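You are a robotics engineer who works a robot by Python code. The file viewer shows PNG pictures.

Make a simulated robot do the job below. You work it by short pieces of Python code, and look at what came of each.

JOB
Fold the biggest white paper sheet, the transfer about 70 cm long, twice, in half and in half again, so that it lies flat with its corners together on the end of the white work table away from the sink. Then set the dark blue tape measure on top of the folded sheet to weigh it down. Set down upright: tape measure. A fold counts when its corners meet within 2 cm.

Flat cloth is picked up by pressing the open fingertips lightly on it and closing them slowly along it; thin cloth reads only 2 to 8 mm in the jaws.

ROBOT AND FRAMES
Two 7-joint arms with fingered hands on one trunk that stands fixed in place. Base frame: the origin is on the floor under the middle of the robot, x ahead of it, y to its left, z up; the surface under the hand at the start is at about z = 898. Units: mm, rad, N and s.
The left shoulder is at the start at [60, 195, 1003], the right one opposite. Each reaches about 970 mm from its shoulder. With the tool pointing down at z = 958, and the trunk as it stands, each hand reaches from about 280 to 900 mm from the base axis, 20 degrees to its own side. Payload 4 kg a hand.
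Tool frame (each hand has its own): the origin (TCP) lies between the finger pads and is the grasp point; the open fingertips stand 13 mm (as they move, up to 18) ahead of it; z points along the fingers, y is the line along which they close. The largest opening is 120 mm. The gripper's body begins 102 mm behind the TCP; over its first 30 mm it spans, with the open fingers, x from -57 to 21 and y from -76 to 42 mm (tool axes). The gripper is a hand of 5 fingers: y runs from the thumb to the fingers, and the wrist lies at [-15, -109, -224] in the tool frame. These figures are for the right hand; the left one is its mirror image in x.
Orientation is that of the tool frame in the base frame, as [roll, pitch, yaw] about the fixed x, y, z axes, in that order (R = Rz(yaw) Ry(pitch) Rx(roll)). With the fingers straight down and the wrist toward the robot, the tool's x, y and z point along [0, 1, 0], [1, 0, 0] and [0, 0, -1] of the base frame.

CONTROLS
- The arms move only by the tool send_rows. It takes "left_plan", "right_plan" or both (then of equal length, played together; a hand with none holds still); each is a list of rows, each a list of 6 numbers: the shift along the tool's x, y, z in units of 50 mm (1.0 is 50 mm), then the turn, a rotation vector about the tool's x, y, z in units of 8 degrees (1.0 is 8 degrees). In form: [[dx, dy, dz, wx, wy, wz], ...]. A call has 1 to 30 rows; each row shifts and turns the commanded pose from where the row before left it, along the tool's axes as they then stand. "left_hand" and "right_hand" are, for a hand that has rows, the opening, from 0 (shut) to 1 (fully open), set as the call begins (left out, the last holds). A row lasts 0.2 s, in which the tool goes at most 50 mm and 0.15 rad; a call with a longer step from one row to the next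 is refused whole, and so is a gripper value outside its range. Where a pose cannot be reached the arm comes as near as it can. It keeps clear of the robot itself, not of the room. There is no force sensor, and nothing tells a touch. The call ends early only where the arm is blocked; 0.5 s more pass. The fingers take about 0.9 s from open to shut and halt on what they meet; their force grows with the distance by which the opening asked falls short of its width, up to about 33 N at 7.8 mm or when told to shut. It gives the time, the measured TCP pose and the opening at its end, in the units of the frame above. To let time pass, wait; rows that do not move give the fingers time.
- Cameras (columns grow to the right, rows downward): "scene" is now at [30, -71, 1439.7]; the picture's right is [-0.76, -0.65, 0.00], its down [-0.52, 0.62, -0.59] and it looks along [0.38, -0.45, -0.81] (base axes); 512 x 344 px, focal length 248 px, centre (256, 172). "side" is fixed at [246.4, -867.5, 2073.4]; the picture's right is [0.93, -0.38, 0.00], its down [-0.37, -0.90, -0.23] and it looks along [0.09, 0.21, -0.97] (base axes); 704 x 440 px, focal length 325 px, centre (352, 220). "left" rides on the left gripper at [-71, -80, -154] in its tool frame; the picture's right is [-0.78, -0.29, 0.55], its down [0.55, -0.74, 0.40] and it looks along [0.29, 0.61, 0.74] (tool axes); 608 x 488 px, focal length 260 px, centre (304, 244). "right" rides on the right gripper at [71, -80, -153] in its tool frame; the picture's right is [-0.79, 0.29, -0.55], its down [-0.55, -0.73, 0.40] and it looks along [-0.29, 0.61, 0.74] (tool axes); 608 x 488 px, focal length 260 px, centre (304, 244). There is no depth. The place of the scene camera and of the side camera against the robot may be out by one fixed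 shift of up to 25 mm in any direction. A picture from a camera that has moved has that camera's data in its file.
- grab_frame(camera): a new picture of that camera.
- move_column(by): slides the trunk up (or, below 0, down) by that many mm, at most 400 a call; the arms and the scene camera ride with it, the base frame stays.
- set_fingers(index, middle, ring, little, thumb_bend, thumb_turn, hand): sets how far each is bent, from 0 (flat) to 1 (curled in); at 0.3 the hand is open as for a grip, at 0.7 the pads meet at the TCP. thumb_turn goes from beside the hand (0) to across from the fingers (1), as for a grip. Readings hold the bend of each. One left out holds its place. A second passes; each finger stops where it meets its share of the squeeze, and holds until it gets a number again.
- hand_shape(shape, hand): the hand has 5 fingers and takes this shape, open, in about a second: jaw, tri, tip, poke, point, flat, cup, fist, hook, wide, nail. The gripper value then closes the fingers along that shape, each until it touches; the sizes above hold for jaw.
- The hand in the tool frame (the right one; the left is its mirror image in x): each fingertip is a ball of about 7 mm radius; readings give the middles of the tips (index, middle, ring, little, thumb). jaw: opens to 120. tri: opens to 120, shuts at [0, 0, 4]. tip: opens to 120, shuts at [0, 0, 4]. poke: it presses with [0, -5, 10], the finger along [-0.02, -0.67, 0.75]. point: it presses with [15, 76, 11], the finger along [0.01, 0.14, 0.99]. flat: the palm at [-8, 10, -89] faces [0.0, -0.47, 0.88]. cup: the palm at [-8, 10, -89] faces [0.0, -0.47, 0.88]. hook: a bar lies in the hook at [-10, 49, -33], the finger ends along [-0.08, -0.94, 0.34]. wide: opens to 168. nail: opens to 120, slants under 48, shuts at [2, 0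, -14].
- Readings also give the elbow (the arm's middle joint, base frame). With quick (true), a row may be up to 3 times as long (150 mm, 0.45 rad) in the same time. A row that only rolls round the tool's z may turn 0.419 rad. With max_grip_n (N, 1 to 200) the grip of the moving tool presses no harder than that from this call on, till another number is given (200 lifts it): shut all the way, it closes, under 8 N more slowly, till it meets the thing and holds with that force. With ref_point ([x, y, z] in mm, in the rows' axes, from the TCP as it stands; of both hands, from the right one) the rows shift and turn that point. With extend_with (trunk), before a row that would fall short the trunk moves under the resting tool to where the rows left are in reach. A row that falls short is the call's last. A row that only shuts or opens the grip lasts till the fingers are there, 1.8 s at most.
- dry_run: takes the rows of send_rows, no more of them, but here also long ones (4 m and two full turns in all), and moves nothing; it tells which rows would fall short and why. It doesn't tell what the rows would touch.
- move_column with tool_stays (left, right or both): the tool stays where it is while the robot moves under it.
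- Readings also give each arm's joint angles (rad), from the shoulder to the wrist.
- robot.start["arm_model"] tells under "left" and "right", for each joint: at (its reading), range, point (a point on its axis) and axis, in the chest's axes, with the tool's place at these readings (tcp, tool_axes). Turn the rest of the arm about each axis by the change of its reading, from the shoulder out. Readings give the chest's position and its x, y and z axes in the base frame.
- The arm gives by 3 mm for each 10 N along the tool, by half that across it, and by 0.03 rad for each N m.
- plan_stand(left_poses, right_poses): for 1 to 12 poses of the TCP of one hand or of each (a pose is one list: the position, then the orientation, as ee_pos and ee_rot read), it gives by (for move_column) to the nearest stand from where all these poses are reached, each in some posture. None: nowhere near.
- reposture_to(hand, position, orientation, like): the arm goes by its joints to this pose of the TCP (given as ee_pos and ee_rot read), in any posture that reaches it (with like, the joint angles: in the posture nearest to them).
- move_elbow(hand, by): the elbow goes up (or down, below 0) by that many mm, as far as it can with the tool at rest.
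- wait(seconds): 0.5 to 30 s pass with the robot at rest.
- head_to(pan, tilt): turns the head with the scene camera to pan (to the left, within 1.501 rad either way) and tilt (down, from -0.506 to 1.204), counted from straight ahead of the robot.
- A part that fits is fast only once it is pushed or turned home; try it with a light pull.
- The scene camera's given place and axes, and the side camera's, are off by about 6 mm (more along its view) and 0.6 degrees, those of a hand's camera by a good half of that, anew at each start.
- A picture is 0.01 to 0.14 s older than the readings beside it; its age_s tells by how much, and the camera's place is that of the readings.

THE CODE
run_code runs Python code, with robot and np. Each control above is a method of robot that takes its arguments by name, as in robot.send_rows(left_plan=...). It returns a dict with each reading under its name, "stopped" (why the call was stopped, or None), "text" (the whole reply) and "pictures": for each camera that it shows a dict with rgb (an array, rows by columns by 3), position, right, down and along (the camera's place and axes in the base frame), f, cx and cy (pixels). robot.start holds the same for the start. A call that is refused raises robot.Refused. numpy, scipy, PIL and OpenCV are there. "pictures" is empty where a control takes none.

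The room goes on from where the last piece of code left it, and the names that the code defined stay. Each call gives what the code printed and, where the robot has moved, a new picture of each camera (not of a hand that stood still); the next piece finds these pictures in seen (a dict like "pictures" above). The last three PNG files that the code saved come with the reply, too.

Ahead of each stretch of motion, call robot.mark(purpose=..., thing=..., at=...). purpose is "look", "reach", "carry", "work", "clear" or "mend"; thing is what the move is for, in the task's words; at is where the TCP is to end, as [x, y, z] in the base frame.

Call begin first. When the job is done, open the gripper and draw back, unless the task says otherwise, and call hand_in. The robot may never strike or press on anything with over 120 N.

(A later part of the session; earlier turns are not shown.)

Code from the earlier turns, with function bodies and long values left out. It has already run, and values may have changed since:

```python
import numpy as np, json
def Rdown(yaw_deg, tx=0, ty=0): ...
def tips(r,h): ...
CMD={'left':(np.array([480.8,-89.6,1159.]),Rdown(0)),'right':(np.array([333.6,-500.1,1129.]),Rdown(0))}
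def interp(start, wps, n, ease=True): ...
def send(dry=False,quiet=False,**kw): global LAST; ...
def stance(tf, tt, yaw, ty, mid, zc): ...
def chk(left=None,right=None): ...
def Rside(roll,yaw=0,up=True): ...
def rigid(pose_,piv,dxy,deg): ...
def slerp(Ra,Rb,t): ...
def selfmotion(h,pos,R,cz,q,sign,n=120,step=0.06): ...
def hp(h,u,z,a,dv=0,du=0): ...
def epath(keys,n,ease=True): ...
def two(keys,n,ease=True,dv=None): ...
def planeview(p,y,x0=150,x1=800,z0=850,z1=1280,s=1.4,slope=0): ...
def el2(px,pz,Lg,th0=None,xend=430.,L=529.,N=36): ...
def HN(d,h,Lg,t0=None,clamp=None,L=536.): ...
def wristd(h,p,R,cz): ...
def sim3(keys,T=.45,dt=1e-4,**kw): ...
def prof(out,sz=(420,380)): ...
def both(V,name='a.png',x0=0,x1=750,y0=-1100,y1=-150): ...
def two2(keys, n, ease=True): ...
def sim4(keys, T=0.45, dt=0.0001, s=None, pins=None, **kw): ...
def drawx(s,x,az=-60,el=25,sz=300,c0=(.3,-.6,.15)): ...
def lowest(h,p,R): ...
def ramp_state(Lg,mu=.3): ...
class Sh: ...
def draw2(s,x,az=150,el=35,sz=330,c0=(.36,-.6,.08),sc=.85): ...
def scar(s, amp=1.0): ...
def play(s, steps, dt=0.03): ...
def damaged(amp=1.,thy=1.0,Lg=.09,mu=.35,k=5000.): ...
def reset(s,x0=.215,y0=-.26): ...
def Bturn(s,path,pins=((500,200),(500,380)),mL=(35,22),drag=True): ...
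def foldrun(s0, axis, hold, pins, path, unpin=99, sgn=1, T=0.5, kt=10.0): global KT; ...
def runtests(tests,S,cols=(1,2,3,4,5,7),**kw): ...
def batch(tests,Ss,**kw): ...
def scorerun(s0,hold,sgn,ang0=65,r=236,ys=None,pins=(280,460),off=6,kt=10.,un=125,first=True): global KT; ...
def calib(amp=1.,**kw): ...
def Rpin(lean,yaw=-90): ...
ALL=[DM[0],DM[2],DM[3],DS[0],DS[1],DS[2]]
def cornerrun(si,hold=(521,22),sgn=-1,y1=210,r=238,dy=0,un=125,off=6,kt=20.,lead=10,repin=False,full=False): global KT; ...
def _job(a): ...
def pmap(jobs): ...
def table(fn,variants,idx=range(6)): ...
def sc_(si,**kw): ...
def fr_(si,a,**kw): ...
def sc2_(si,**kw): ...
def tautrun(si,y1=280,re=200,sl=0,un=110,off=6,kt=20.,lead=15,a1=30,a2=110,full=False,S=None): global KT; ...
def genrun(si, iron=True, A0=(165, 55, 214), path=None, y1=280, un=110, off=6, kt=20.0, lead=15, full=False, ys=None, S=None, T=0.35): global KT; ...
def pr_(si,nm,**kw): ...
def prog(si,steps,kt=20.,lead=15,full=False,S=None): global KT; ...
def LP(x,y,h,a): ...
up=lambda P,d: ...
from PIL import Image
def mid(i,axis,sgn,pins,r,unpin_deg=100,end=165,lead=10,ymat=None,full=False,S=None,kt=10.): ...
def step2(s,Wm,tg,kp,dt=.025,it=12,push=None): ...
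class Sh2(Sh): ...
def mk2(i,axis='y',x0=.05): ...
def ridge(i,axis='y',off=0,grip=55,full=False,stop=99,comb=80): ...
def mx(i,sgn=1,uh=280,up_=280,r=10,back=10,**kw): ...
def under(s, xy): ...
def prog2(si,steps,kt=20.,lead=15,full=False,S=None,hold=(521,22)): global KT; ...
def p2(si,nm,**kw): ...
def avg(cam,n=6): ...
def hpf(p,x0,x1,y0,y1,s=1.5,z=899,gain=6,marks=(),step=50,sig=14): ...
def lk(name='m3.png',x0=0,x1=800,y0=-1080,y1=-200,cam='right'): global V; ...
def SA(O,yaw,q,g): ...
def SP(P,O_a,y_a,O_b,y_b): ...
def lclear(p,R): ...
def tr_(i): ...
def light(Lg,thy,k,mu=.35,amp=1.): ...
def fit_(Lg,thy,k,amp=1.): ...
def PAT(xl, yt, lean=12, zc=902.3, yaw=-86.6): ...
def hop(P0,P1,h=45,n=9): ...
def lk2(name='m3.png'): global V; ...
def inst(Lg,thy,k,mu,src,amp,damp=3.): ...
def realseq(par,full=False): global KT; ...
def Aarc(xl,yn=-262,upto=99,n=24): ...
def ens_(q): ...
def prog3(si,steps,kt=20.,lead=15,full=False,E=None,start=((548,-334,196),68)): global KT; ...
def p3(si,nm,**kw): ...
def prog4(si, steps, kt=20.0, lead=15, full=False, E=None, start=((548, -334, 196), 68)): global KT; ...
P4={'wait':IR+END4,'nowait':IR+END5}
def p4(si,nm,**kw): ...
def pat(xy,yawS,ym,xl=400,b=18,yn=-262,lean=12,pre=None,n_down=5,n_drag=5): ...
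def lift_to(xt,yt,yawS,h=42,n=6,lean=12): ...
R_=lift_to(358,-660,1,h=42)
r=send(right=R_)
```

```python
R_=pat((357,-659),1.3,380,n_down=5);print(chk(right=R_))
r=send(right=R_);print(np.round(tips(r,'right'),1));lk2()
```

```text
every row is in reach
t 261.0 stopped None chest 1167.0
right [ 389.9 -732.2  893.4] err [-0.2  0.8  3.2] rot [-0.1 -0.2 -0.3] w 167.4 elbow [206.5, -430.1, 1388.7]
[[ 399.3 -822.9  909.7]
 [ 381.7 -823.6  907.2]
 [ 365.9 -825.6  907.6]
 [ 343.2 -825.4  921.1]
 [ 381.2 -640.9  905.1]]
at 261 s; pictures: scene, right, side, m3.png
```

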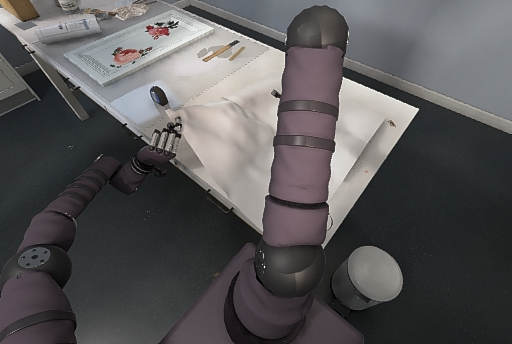

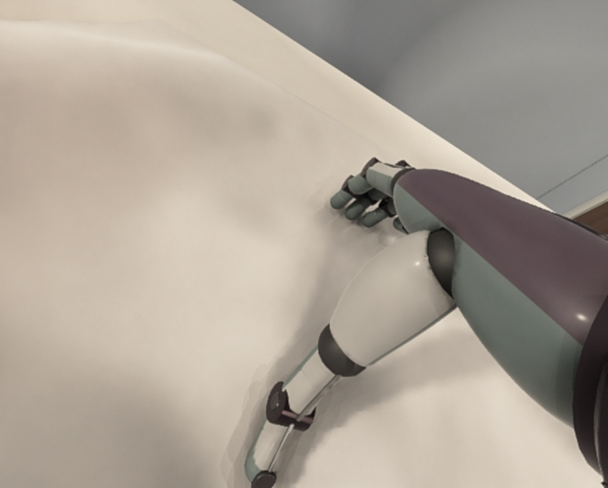

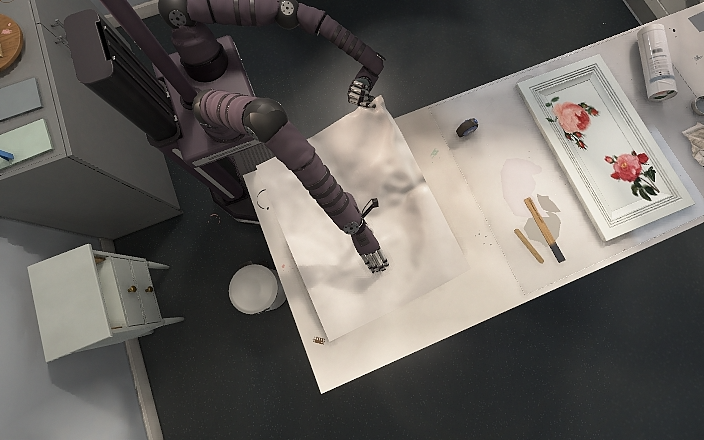

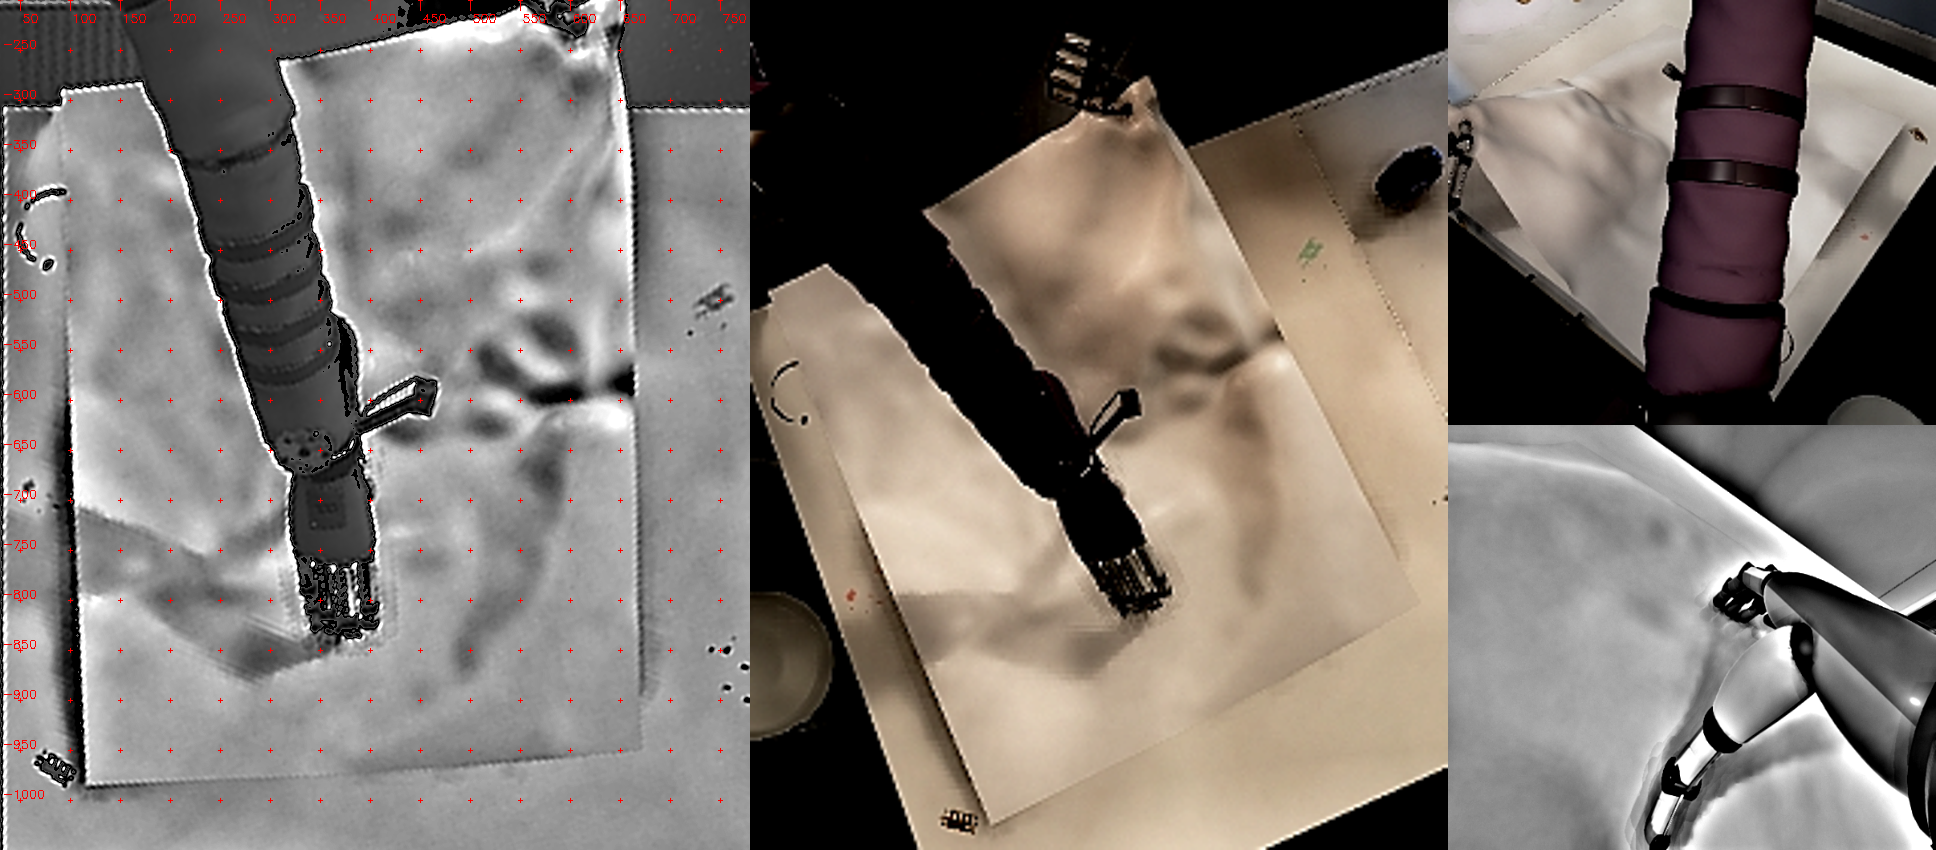

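```python
_play=play
def forces(si,nm):
    global play;lg=[]
    def pl(s,steps,dt=.03):
        o=_play(s,steps,dt);ks=list(steps[-1][1]);F=s.F;i=0;d={}
        for k in ks:
            d[k[0]+str(i)]=F[i].round(1).tolist();i+=5 if k=='h' else 1
        if len(ks)>1: lg.append(d)
        return o
    play=pl;r_=prog4(si,P4[nm],full=True);play=_play;return lg,r_
res=pmap([('forces',(i,'nowait'),{}) for i in (1,3,5,7)])
for lg,r_ in res:
    print(round(r_[1]),r_[2])
    for d in lg[1:8:2]+lg[9:]: print('   ',d)
Image.fromarray(np.vstack([np.hstack([draw2(ALL[0],r_[0][q],az=140,el=30,sz=235,c0=(.42,-.6,.08),sc=.8) for q in (1,3,5,7,8,9,10,11)]) for lg,r_ in res])).save('s6.png')
```

```text
3 [[[372.0, -265.0], np.float64(3.3), (260, 37), (262, 11)], [[384.0, -266.0], np.float64(1.8), (261, 6), (261, 9)], [[397.0, -263.0], np.float64(0.2), (260, 1), (260, 6)], [[396.0, -262.0], np.float64(0.5), (260, 4), (260, 11)], [[395.0, -263.0], np.float64(0.4), (260, 0), (245, 3)]]
    {'q0': [0.6, -3.9, -2.7], 'q1': [1.8, 5.3, -0.9], 'h2': [0.1, -0.6, 0.2]}
    {'q0': [1.0, -0.0, -1.0], 'q1': [0.2, 1.1, -0.3], 'h2': [-0.2, -0.3, -0.2]}
    {'q0': [1.2, 0.3, -0.0], 'q1': [-0.3, 0.3, -0.2], 'h2': [-0.3, -0.3, -0.3]}
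    {'q0': [1.0, 0.4, -0.0], 'q1': [-0.7, 0.5, -0.2], 'h2': [-0.3, -0.3, -0.3]}
    {'q0': [0.4, -0.1, 0.2], 'q1': [0.1, 0.1, -0.4], 'h2': [-0.1, 0.1, -0.0]}
    {'q0': [0.7, -0.1, -0.3], 'q1': [0.2, -0.0, -0.5], 'h2': [-0.1, 0.1, -0.0]}
    {'q0': [0.5, -0.2, -0.4], 'q1': [0.1, -0.0, -0.5], 'h2': [-0.1, 0.3, 0.1]}
7 [[[361.0, -285.0], np.float64(2.8), (260, 15), (262, 18)], [[351.0, -280.0], np.float64(4.9), (260, 5), (260, 2)], [[353.0, -275.0], np.float64(5.0), (260, 1), (260, 8)], [[353.0, -273.0], np.float64(5.4), (260, 0), (259, 6)], [[355.0, -272.0], np.float64(4.7), (260, 2), (245, 0)]]
    {'q0': [0.6, -1.7, -0.2], 'q1': [0.1, 2.2, -0.4], 'h2': [-0.4, -0.2, -0.4]}
    {'q0': [1.2, 0.2, -0.6], 'q1': [-0.2, 0.5, -1.0], 'h2': [-0.4, -0.2, -0.3]}
    {'q0': [1.3, -0.1, -0.1], 'q1': [-0.6, 0.6, -0.4], 'h2': [-0.4, -0.2, -0.3]}
    {'q0': [1.8, 0.2, 0.0], 'q1': [-1.1, 0.3, -0.4], 'h2': [-0.4, -0.2, -0.4]}
    {'q0': [0.9, 0.0, 0.1], 'q1': [-0.2, 0.2, -0.6], 'h2': [-0.3, -0.2, -0.4]}
    {'q0': [0.6, -0.0, 0.1], 'q1': [-0.0, 0.2, -0.7], 'h2': [-0.1, -0.1, -0.6]}
    {'q0': [0.3, -0.0, 0.0], 'q1': [-0.1, 0.2, -0.8], 'h2': [0.2, -0.0, -0.6]}
2 [[[356.0, -272.0], np.float64(4.2), (260, 34), (263, 10)], [[344.0, -267.0], np.float64(5.9), (260, 5), (260, 4)], [[348.0, -264.0], np.float64(5.5), (261, 2), (260, 4)], [[346.0, -264.0], np.float64(5.8), (262, 3), (261, 2)], [[351.0, -265.0], np.float64(4.6), (261, 4), (245, 3)]]
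    {'q0': [0.5, -3.6, -0.1], 'q1': [-0.1, 3.7, -0.4], 'h2': [-0.3, -0.0, -0.2]}
    {'q0': [0.8, -0.4, -0.4], 'q1': [-0.3, 0.5, -0.7], 'h2': [-0.2, 0.0, -0.1]}
    {'q0': [0.7, -0.2, -0.0], 'q1': [-0.4, 0.2, -0.1], 'h2': [-0.2, -0.0, -0.1]}
    {'q0': [0.9, 0.0, 0.0], 'q1': [-0.6, 0.0, -0.2], 'h2': [-0.2, -0.0, -0.1]}
    {'q0': [0.6, -0.5, -0.2], 'q1': [-0.1, 0.5, -0.4], 'h2': [-0.2, 0.0, -0.2]}
    {'q0': [0.4, -0.5, -0.2], 'q1': [-0.0, 0.5, -0.5], 'h2': [-0.1, 0.0, -0.3]}
    {'q0': [0.0, -0.6, -0.1], 'q1': [0.0, 0.4, -0.4], 'h2': [0.1, 0.2, -0.3]}
1 [[[355.0, -278.0], np.float64(3.8), (259, 22), (261, 12)], [[351.0, -270.0], np.float64(5.8), (260, 2), (260, 2)], [[350.0, -268.0], np.float64(5.9), (260, 0), (260, 0)], [[354.0, -267.0], np.float64(5.3), (260, 0), (259, 1)], [[354.0, -266.0], np.float64(5.1), (260, 1), (245, 0)]]
    {'q0': [0.5, -2.1, -0.1], 'q1': [0.0, 2.4, -0.1], 'h2': [-0.3, -0.1, -0.2]}
    {'q0': [0.7, 0.0, -0.0], 'q1': [-0.2, 0.2, -0.2], 'h2': [-0.2, -0.1, -0.2]}
    {'q0': [1.0, 0.1, -0.0], 'q1': [-0.5, 0.1, -0.2], 'h2': [-0.2, -0.1, -0.2]}
    {'q0': [1.3, 0.1, -0.0], 'q1': [-0.9, 0.1, -0.2], 'h2': [-0.2, -0.1, -0.2]}
    {'q0': [0.7, -0.0, 0.1], 'q1': [-0.2, 0.1, -0.4], 'h2': [-0.2, -0.0, -0.3]}
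    {'q0': [0.6, -0.1, 0.1], 'q1': [-0.1, 0.1, -0.5], 'h2': [-0.1, -0.0, -0.4]}
    {'q0': [0.3, -0.1, 0.0], 'q1': [-0.1, 0.1, -0.4], 'h2': [0.1, 0.1, -0.3]}
at 261 s; pictures: s6.png
```

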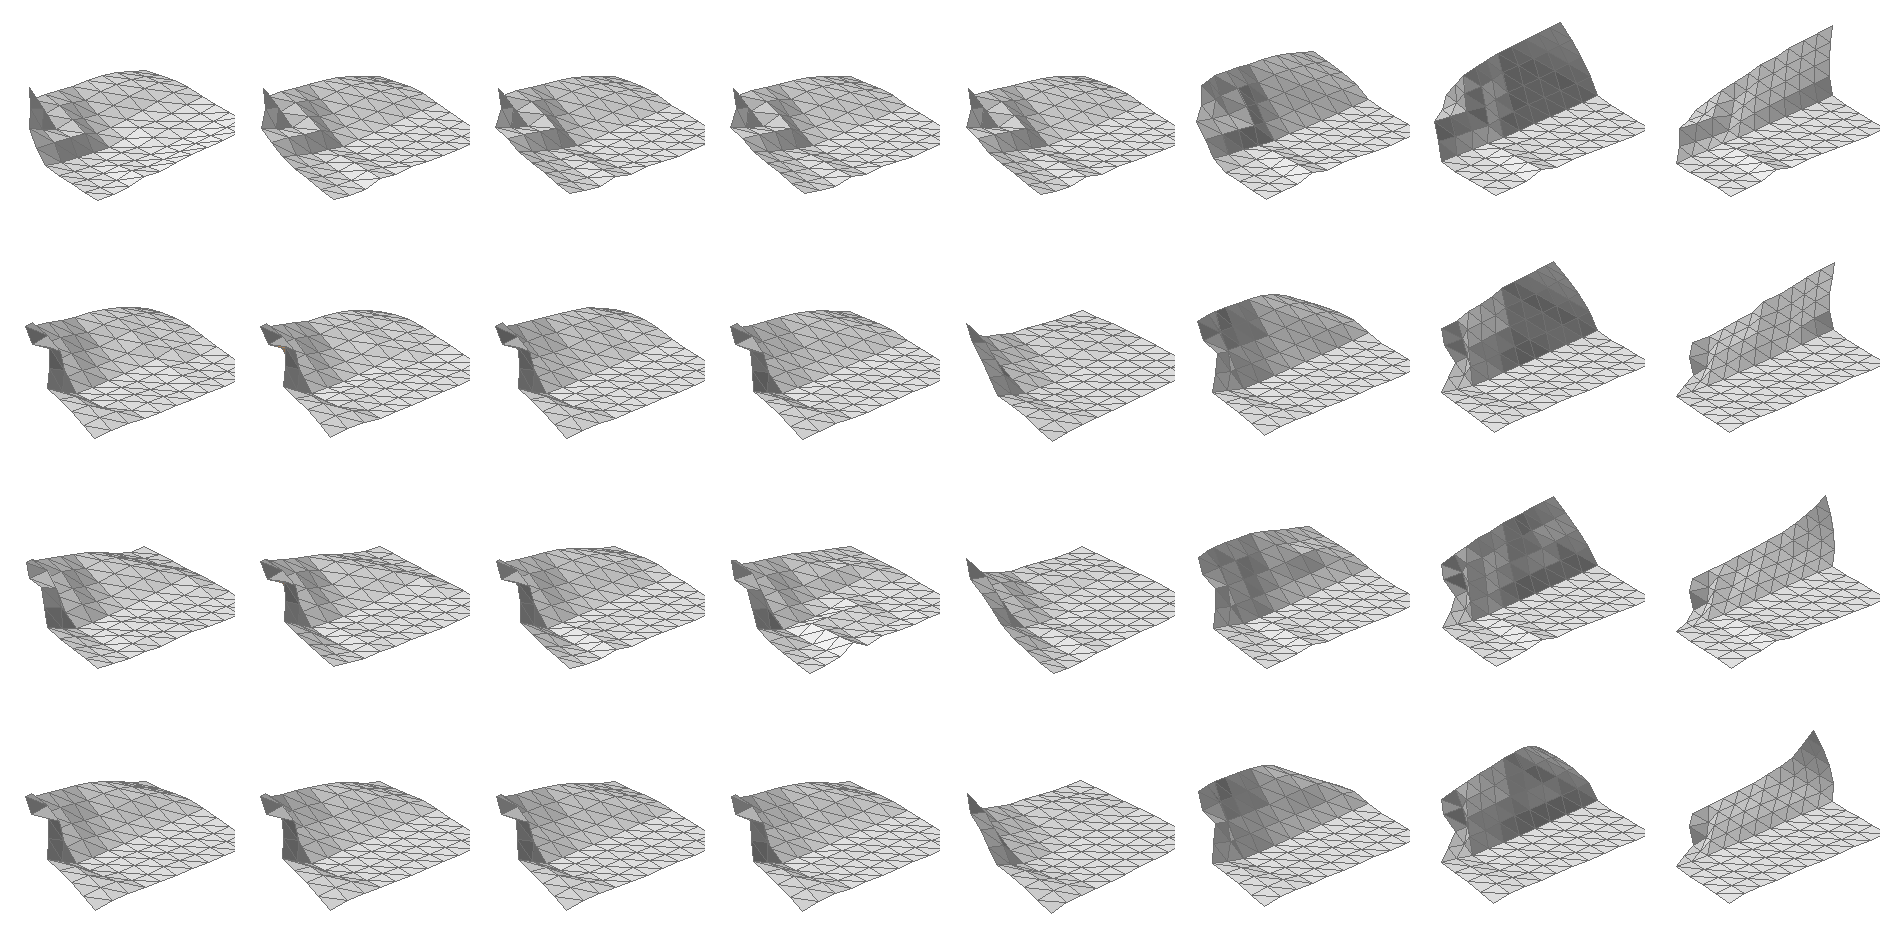

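```python
FT=np.array([[6.4,89.5,-12.1],[-10.6,89.7,-12.1],[-26.5,89.4,-15.1],[-46.7,89.2,-32.7]]);TH=np.array([-.2,-91,-14.9])
def PINP(xt,yt,lean,yawS=0,zc=900.5,dz=0):
    R=Rdown(-90+yawS,0,lean);tf=FT[np.argmin((FT@R.T)[:,2])];p,R=stance(tf,TH,-90+yawS,lean,np.zeros(2),zc)
    t=p+R@TH;return p+[xt-t[0],yt-t[1],dz],R
for xl,yn in((440,-280),(455,-280),(455,-290)):
    P=Aarc(xl,yn);print(xl,yn,min(lclear(*p) for p in P[6:]),chk(left=P)[:120])
P0=CMD['right'];P1=PINP(360,-563,16,1.3,dz=42)
R_=interp(P0,[up(P0,35),((P0[0]+P1[0])/2+[0,0,35],slerp(P0[1],P1[1],.5)),P1],7);print(chk(right=R_))
robot.mark(purpose='work',thing='white paper sheet',at=list(map(float,PINP(360,-563,16)[0])))
r=send(right=R_);print(np.round(tips(r,'right'),1));lk2()
```

```text
440 -280 66 left hand would fall short: row 24 (row 24: the arm would meet the robot's body; short by 20.0 mm and 0.035 rad; the las
455 -280 66 every row is in reach
455 -290 59 every row is in reach
every row is in reach
t 263.1 stopped None chest 1167.0
right [ 365.1 -653.   934.3] err [-1.3  1.4  2.5] rot [-0.4 -0.2 -0.1] w 167.4 elbow [275.1, -315.5, 1418.3]
[[ 369.8 -743.8  952.3]
 [ 352.5 -743.8  948.6]
 [ 336.6 -745.2  947.9]
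 [ 313.  -743.9  959.8]
 [ 359.1 -561.3  944.2]]
at 263 s; pictures: scene, right, side, m3.png
```

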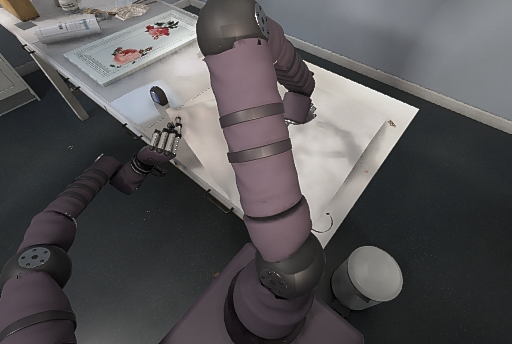

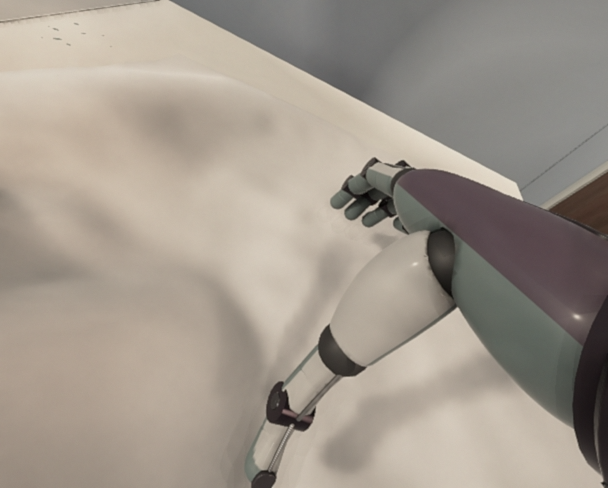

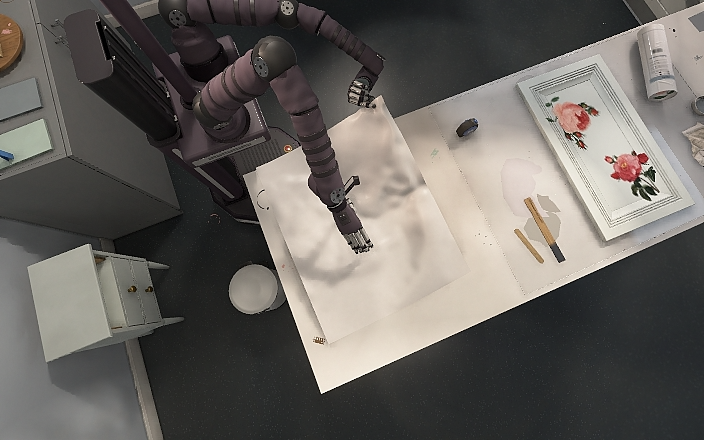

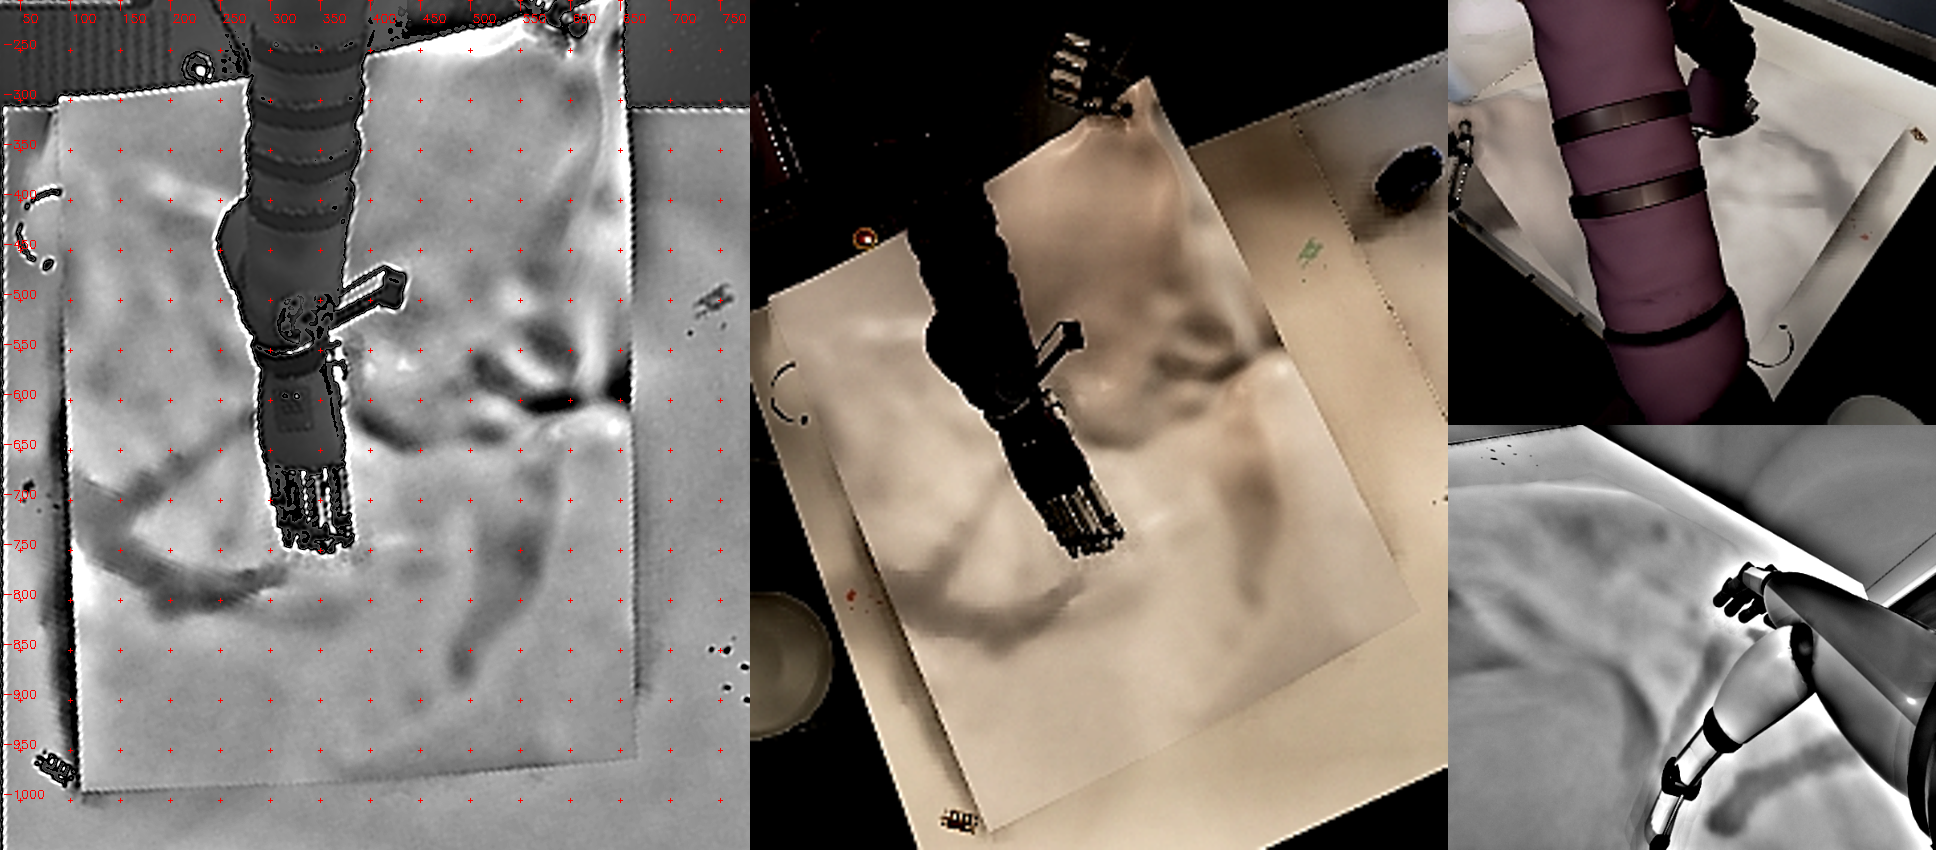

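```python
def PINP(xt,yt,lean,yawS=0,zc=901.,dz=0,df=1.8):
    R=Rdown(-90+yawS,0,lean);tf=FT[np.argmin((FT@R.T)[:,2])]-R.T@[0,0,-1.]*df;p,R=stance(tf,TH,-90+yawS,lean,np.zeros(2),zc)
    t=p+R@TH;return p+[xt-t[0],yt-t[1],dz],R
P0=PINP(360,-562,16,1.9);YN=-280
Rd=interp(CMD['right'],[P0],5)+[P0];Ld=[CMD['left']]*6
Rm=interp(P0,[PINP(430-16,YN-280,16,0)],9);Lm=interp(CMD['left'],[SA(np.array([430,YN]),0,(90,27,228),83)],9)
print((P0[0]+np.vstack([FT,TH])@P0[1].T).round(1),Lm[-1][0]);print(chk(left=Ld+Lm,right=Rd+Rm))
robot.mark(purpose='work',thing='white paper sheet',at=list(map(float,Lm[-1][0])))
r=send(left=Ld+Lm,right=Rd+Rm);print(np.round(tips(r,'right'),1),np.round(tips(r,'left')[[0,4]],1));lk2()
```

```text
[[ 373.1 -742.1  905.4]
 [ 356.8 -743.   900.7]
 [ 340.7 -743.3  899.2]
 [ 316.4 -743.5  910.5]
 [ 360.  -562.   901. ]] [ 516.8 -323.  1124.8]
every row is in reach
t 266.7 stopped None chest 1168.2
left [ 517.  -324.3 1123.1] err [ 0.2 -1.3 -1.7] rot [ 0.4 -0.1 -0.3] w 0.1 elbow [407.2, 110.2, 1160.1]
right [ 414.6 -651.9  892.5] err [-3.7 -0.5  3.1] rot [-0.2 -0.3 -0.5] w 167.4 elbow [312.6, -319.2, 1388.3]
[[ 417.9 -742.9  909.5]
 [ 400.9 -742.6  905.1]
 [ 384.7 -743.8  905.1]
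 [ 361.1 -742.3  917. ]
 [ 409.  -559.8  904.8]] [[ 515.7 -330.  1124.8]
 [ 525.2 -326.6 1125.6]]
at 268 s; pictures: scene, right, left, side, m3.png
```

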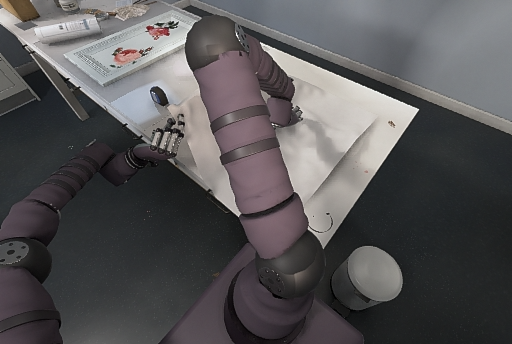

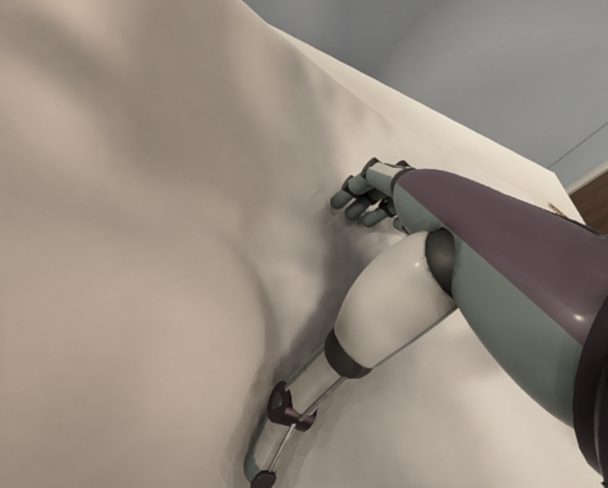

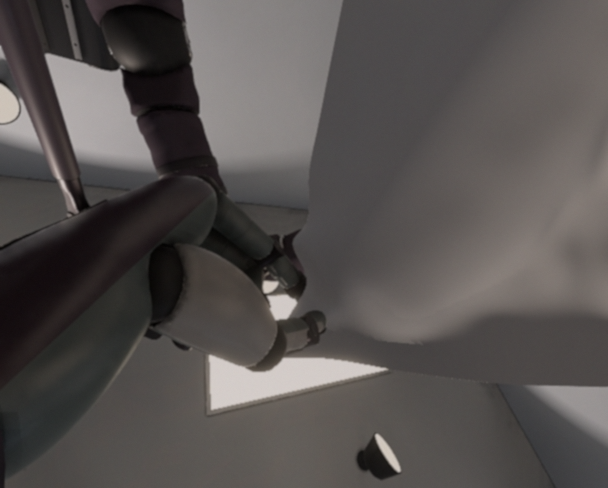

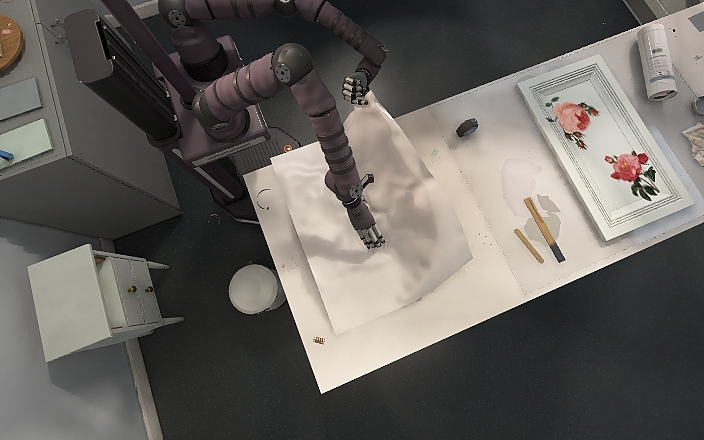

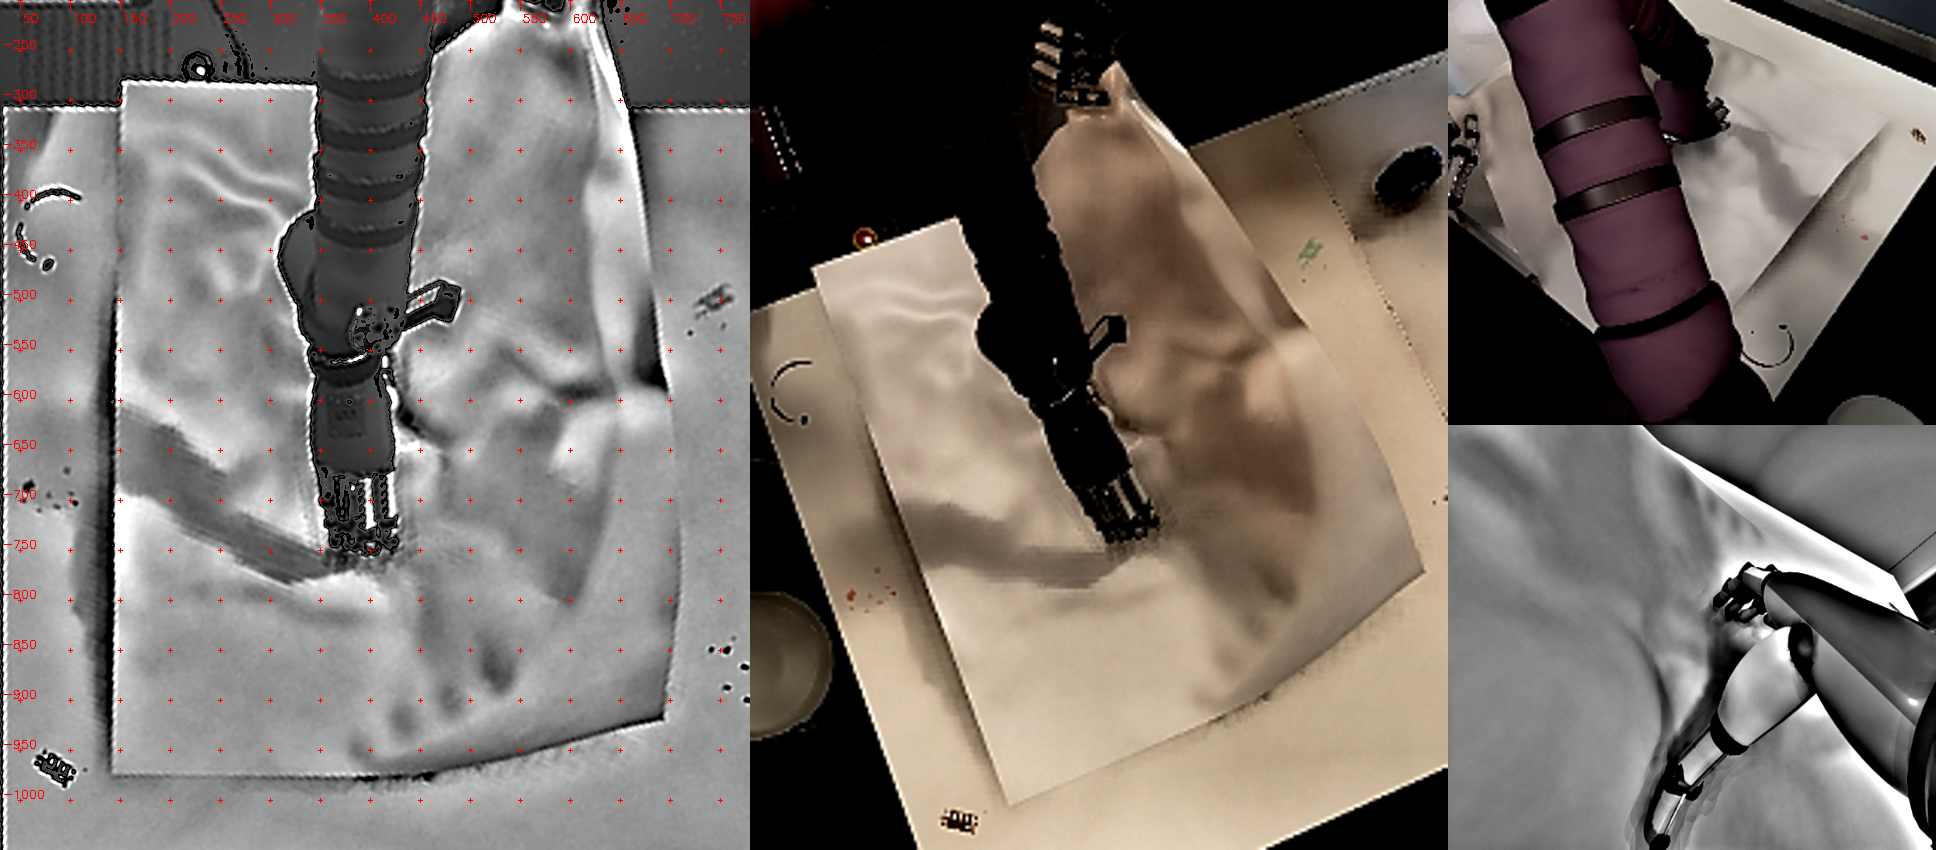

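```python
Rm=interp(CMD['right'],[PINP(446,YN-280,25,0)],8);Lm=interp(CMD['left'],[SA(np.array([442,YN]),0,(48,17,236),94),SA(np.array([458,YN]),0,(0,10,237),105)],8)
print(chk(left=Lm,right=Rm))
robot.mark(purpose='work',thing='white paper sheet',at=list(map(float,Lm[-1][0])))
r=send(left=Lm,right=Rm);print(np.round(tips(r,'right'),1),np.round(tips(r,'left')[[0,4]],1));lk2()
```

```text
every row is in reach
t 270.0 stopped None chest 1167.5
left [ 455.1 -307.9 1133. ] err [-0.8 -1.8  0.3] rot [ 0.3 -0.  -0.2] w 0.1 elbow [403.2, 138.8, 1226.6]
right [ 450.3 -650.8  896.6] err [-2.2  0.8  4.4] rot [ 0.  -0.4 -0.5] w 167.1 elbow [331.6, -303.3, 1361.9]
[[ 451.5 -741.5  915.4]
 [ 434.8 -742.2  907.4]
 [ 419.3 -742.8  906. ]
 [ 394.2 -741.2  914.1]
 [ 444.6 -559.5  906.6]] [[ 454.4 -312.8 1134.7]
 [ 461.8 -309.7 1138.3]]
at 271 s; pictures: scene, right, left, side, m3.png
```

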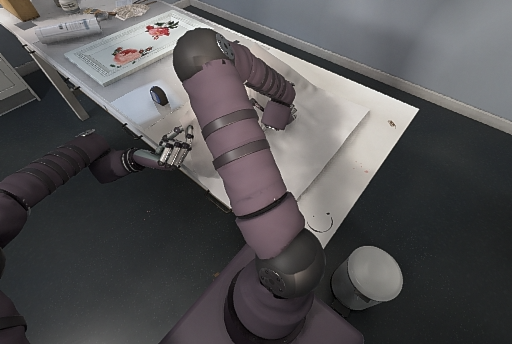

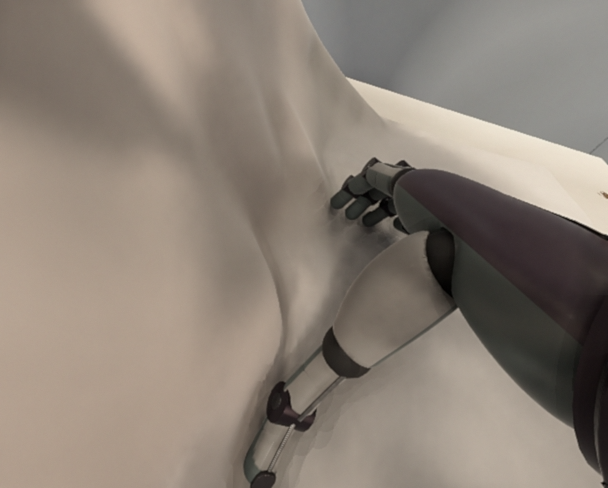

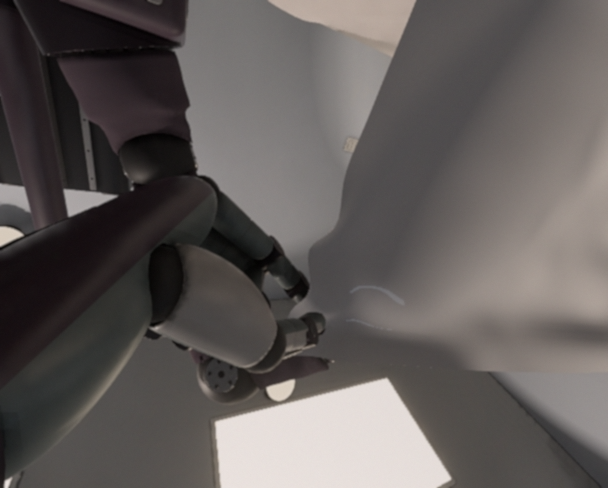

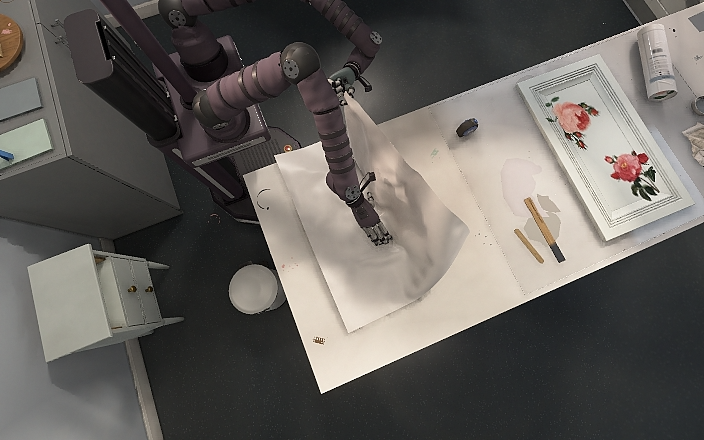

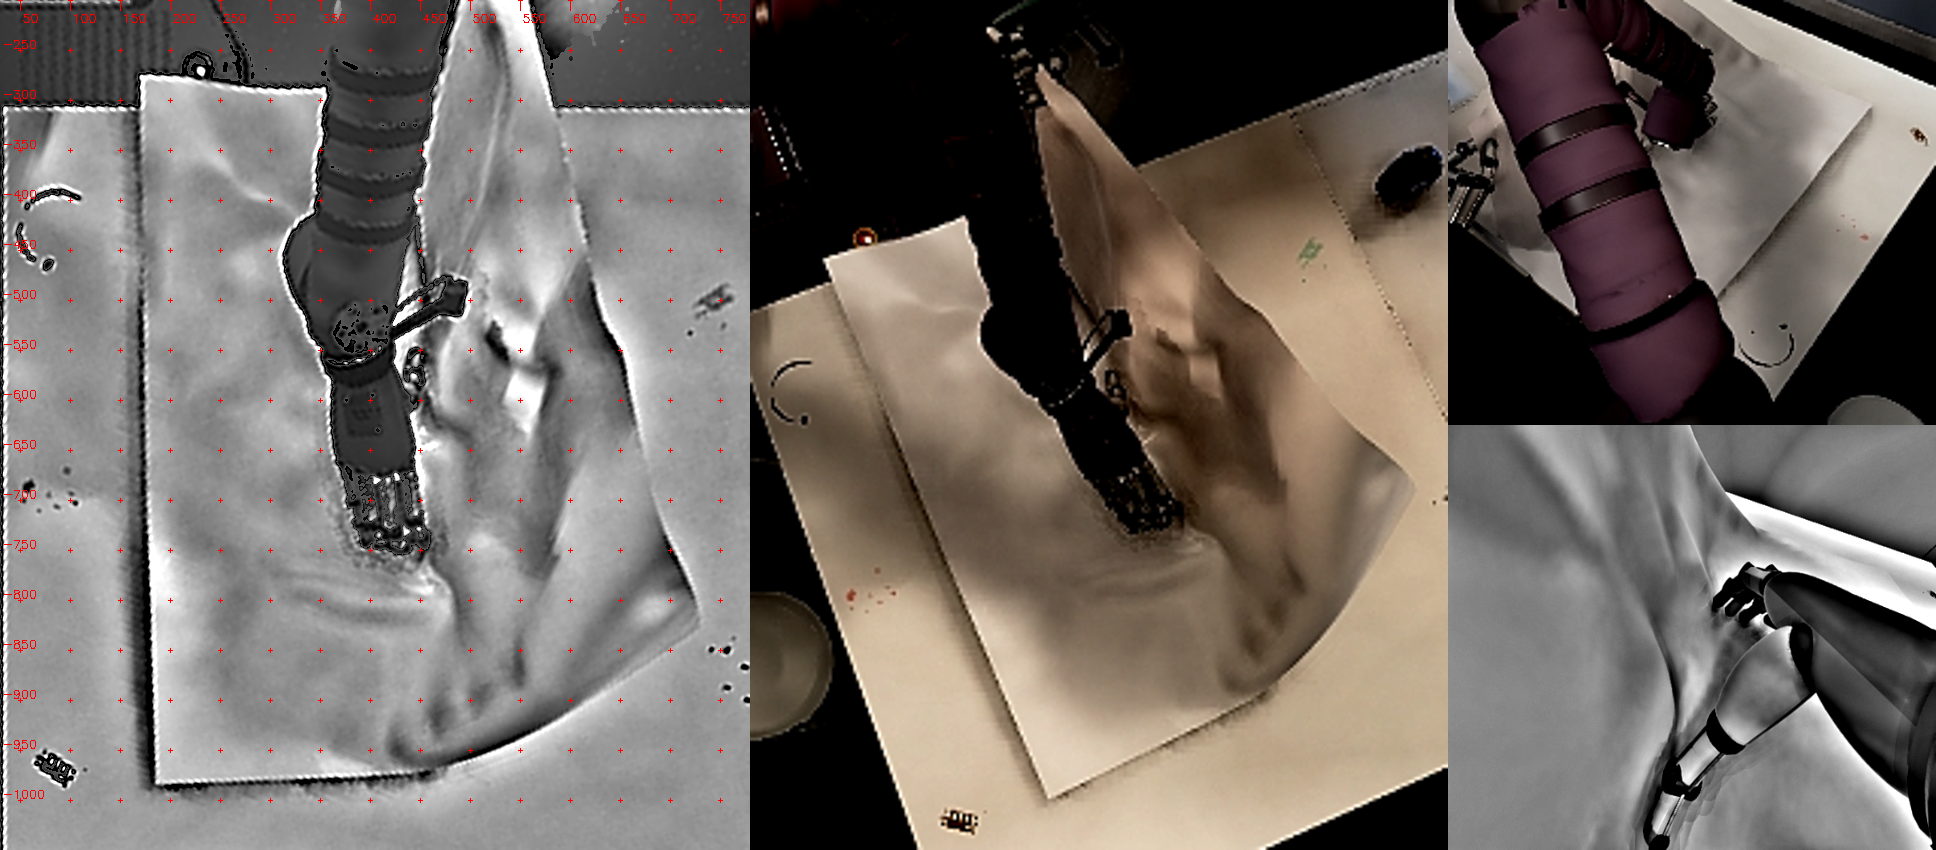

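```python
Rm=interp(CMD['right'],[PINP(447,YN-280,32,0,zc=901.5)],7);Lm=interp(CMD['left'],[SA(np.array([460,YN]),0,(-40,4,235),115),SA(np.array([460,YN]),0,(-78,0,224),125)],7)
print((Rm[-1][0]+np.vstack([FT,TH])@Rm[-1][1].T).round(1),lowest('right',*Rm[-1]),chk(left=Lm,right=Rm))
robot.mark(purpose='work',thing='white paper sheet',at=list(map(float,Lm[-1][0])))
r=send(left=Lm,right=Rm);print(np.round(tips(r,'right'),1),np.round(tips(r,'left')[[0,4]],1));lk2()
```

```text
[[ 454.1 -740.   914.6]
 [ 439.7 -740.8  905.6]
 [ 424.6 -740.9  899.7]
 [ 398.1 -740.4  903.9]
 [ 447.  -560.   901.5]] -14.893277444440969 every row is in reach
t 273.4 stopped None chest 1167.5
left [ 381.3 -298.3 1117.3] err [ 0.2 -2.2 -1.8] rot [ 0.3  0.1 -0.1] w 0.1 elbow [393.2, 154.8, 1287.1]
right [ 453.3 -651.   899.4] err [-1.8  0.6  4.4] rot [-0.  -0.1 -0.7] w 167.6 elbow [348.1, -300.4, 1345.3]
[[ 452.9 -741.4  920. ]
 [ 438.  -742.7  911.2]
 [ 422.2 -743.1  906.6]
 [ 396.3 -741.7  911.4]
 [ 444.1 -559.6  906.9]] [[ 380.  -303.2 1118.7]
 [ 385.1 -299.9 1125.5]]
at 274 s; pictures: scene, right, left, side, m3.png
```

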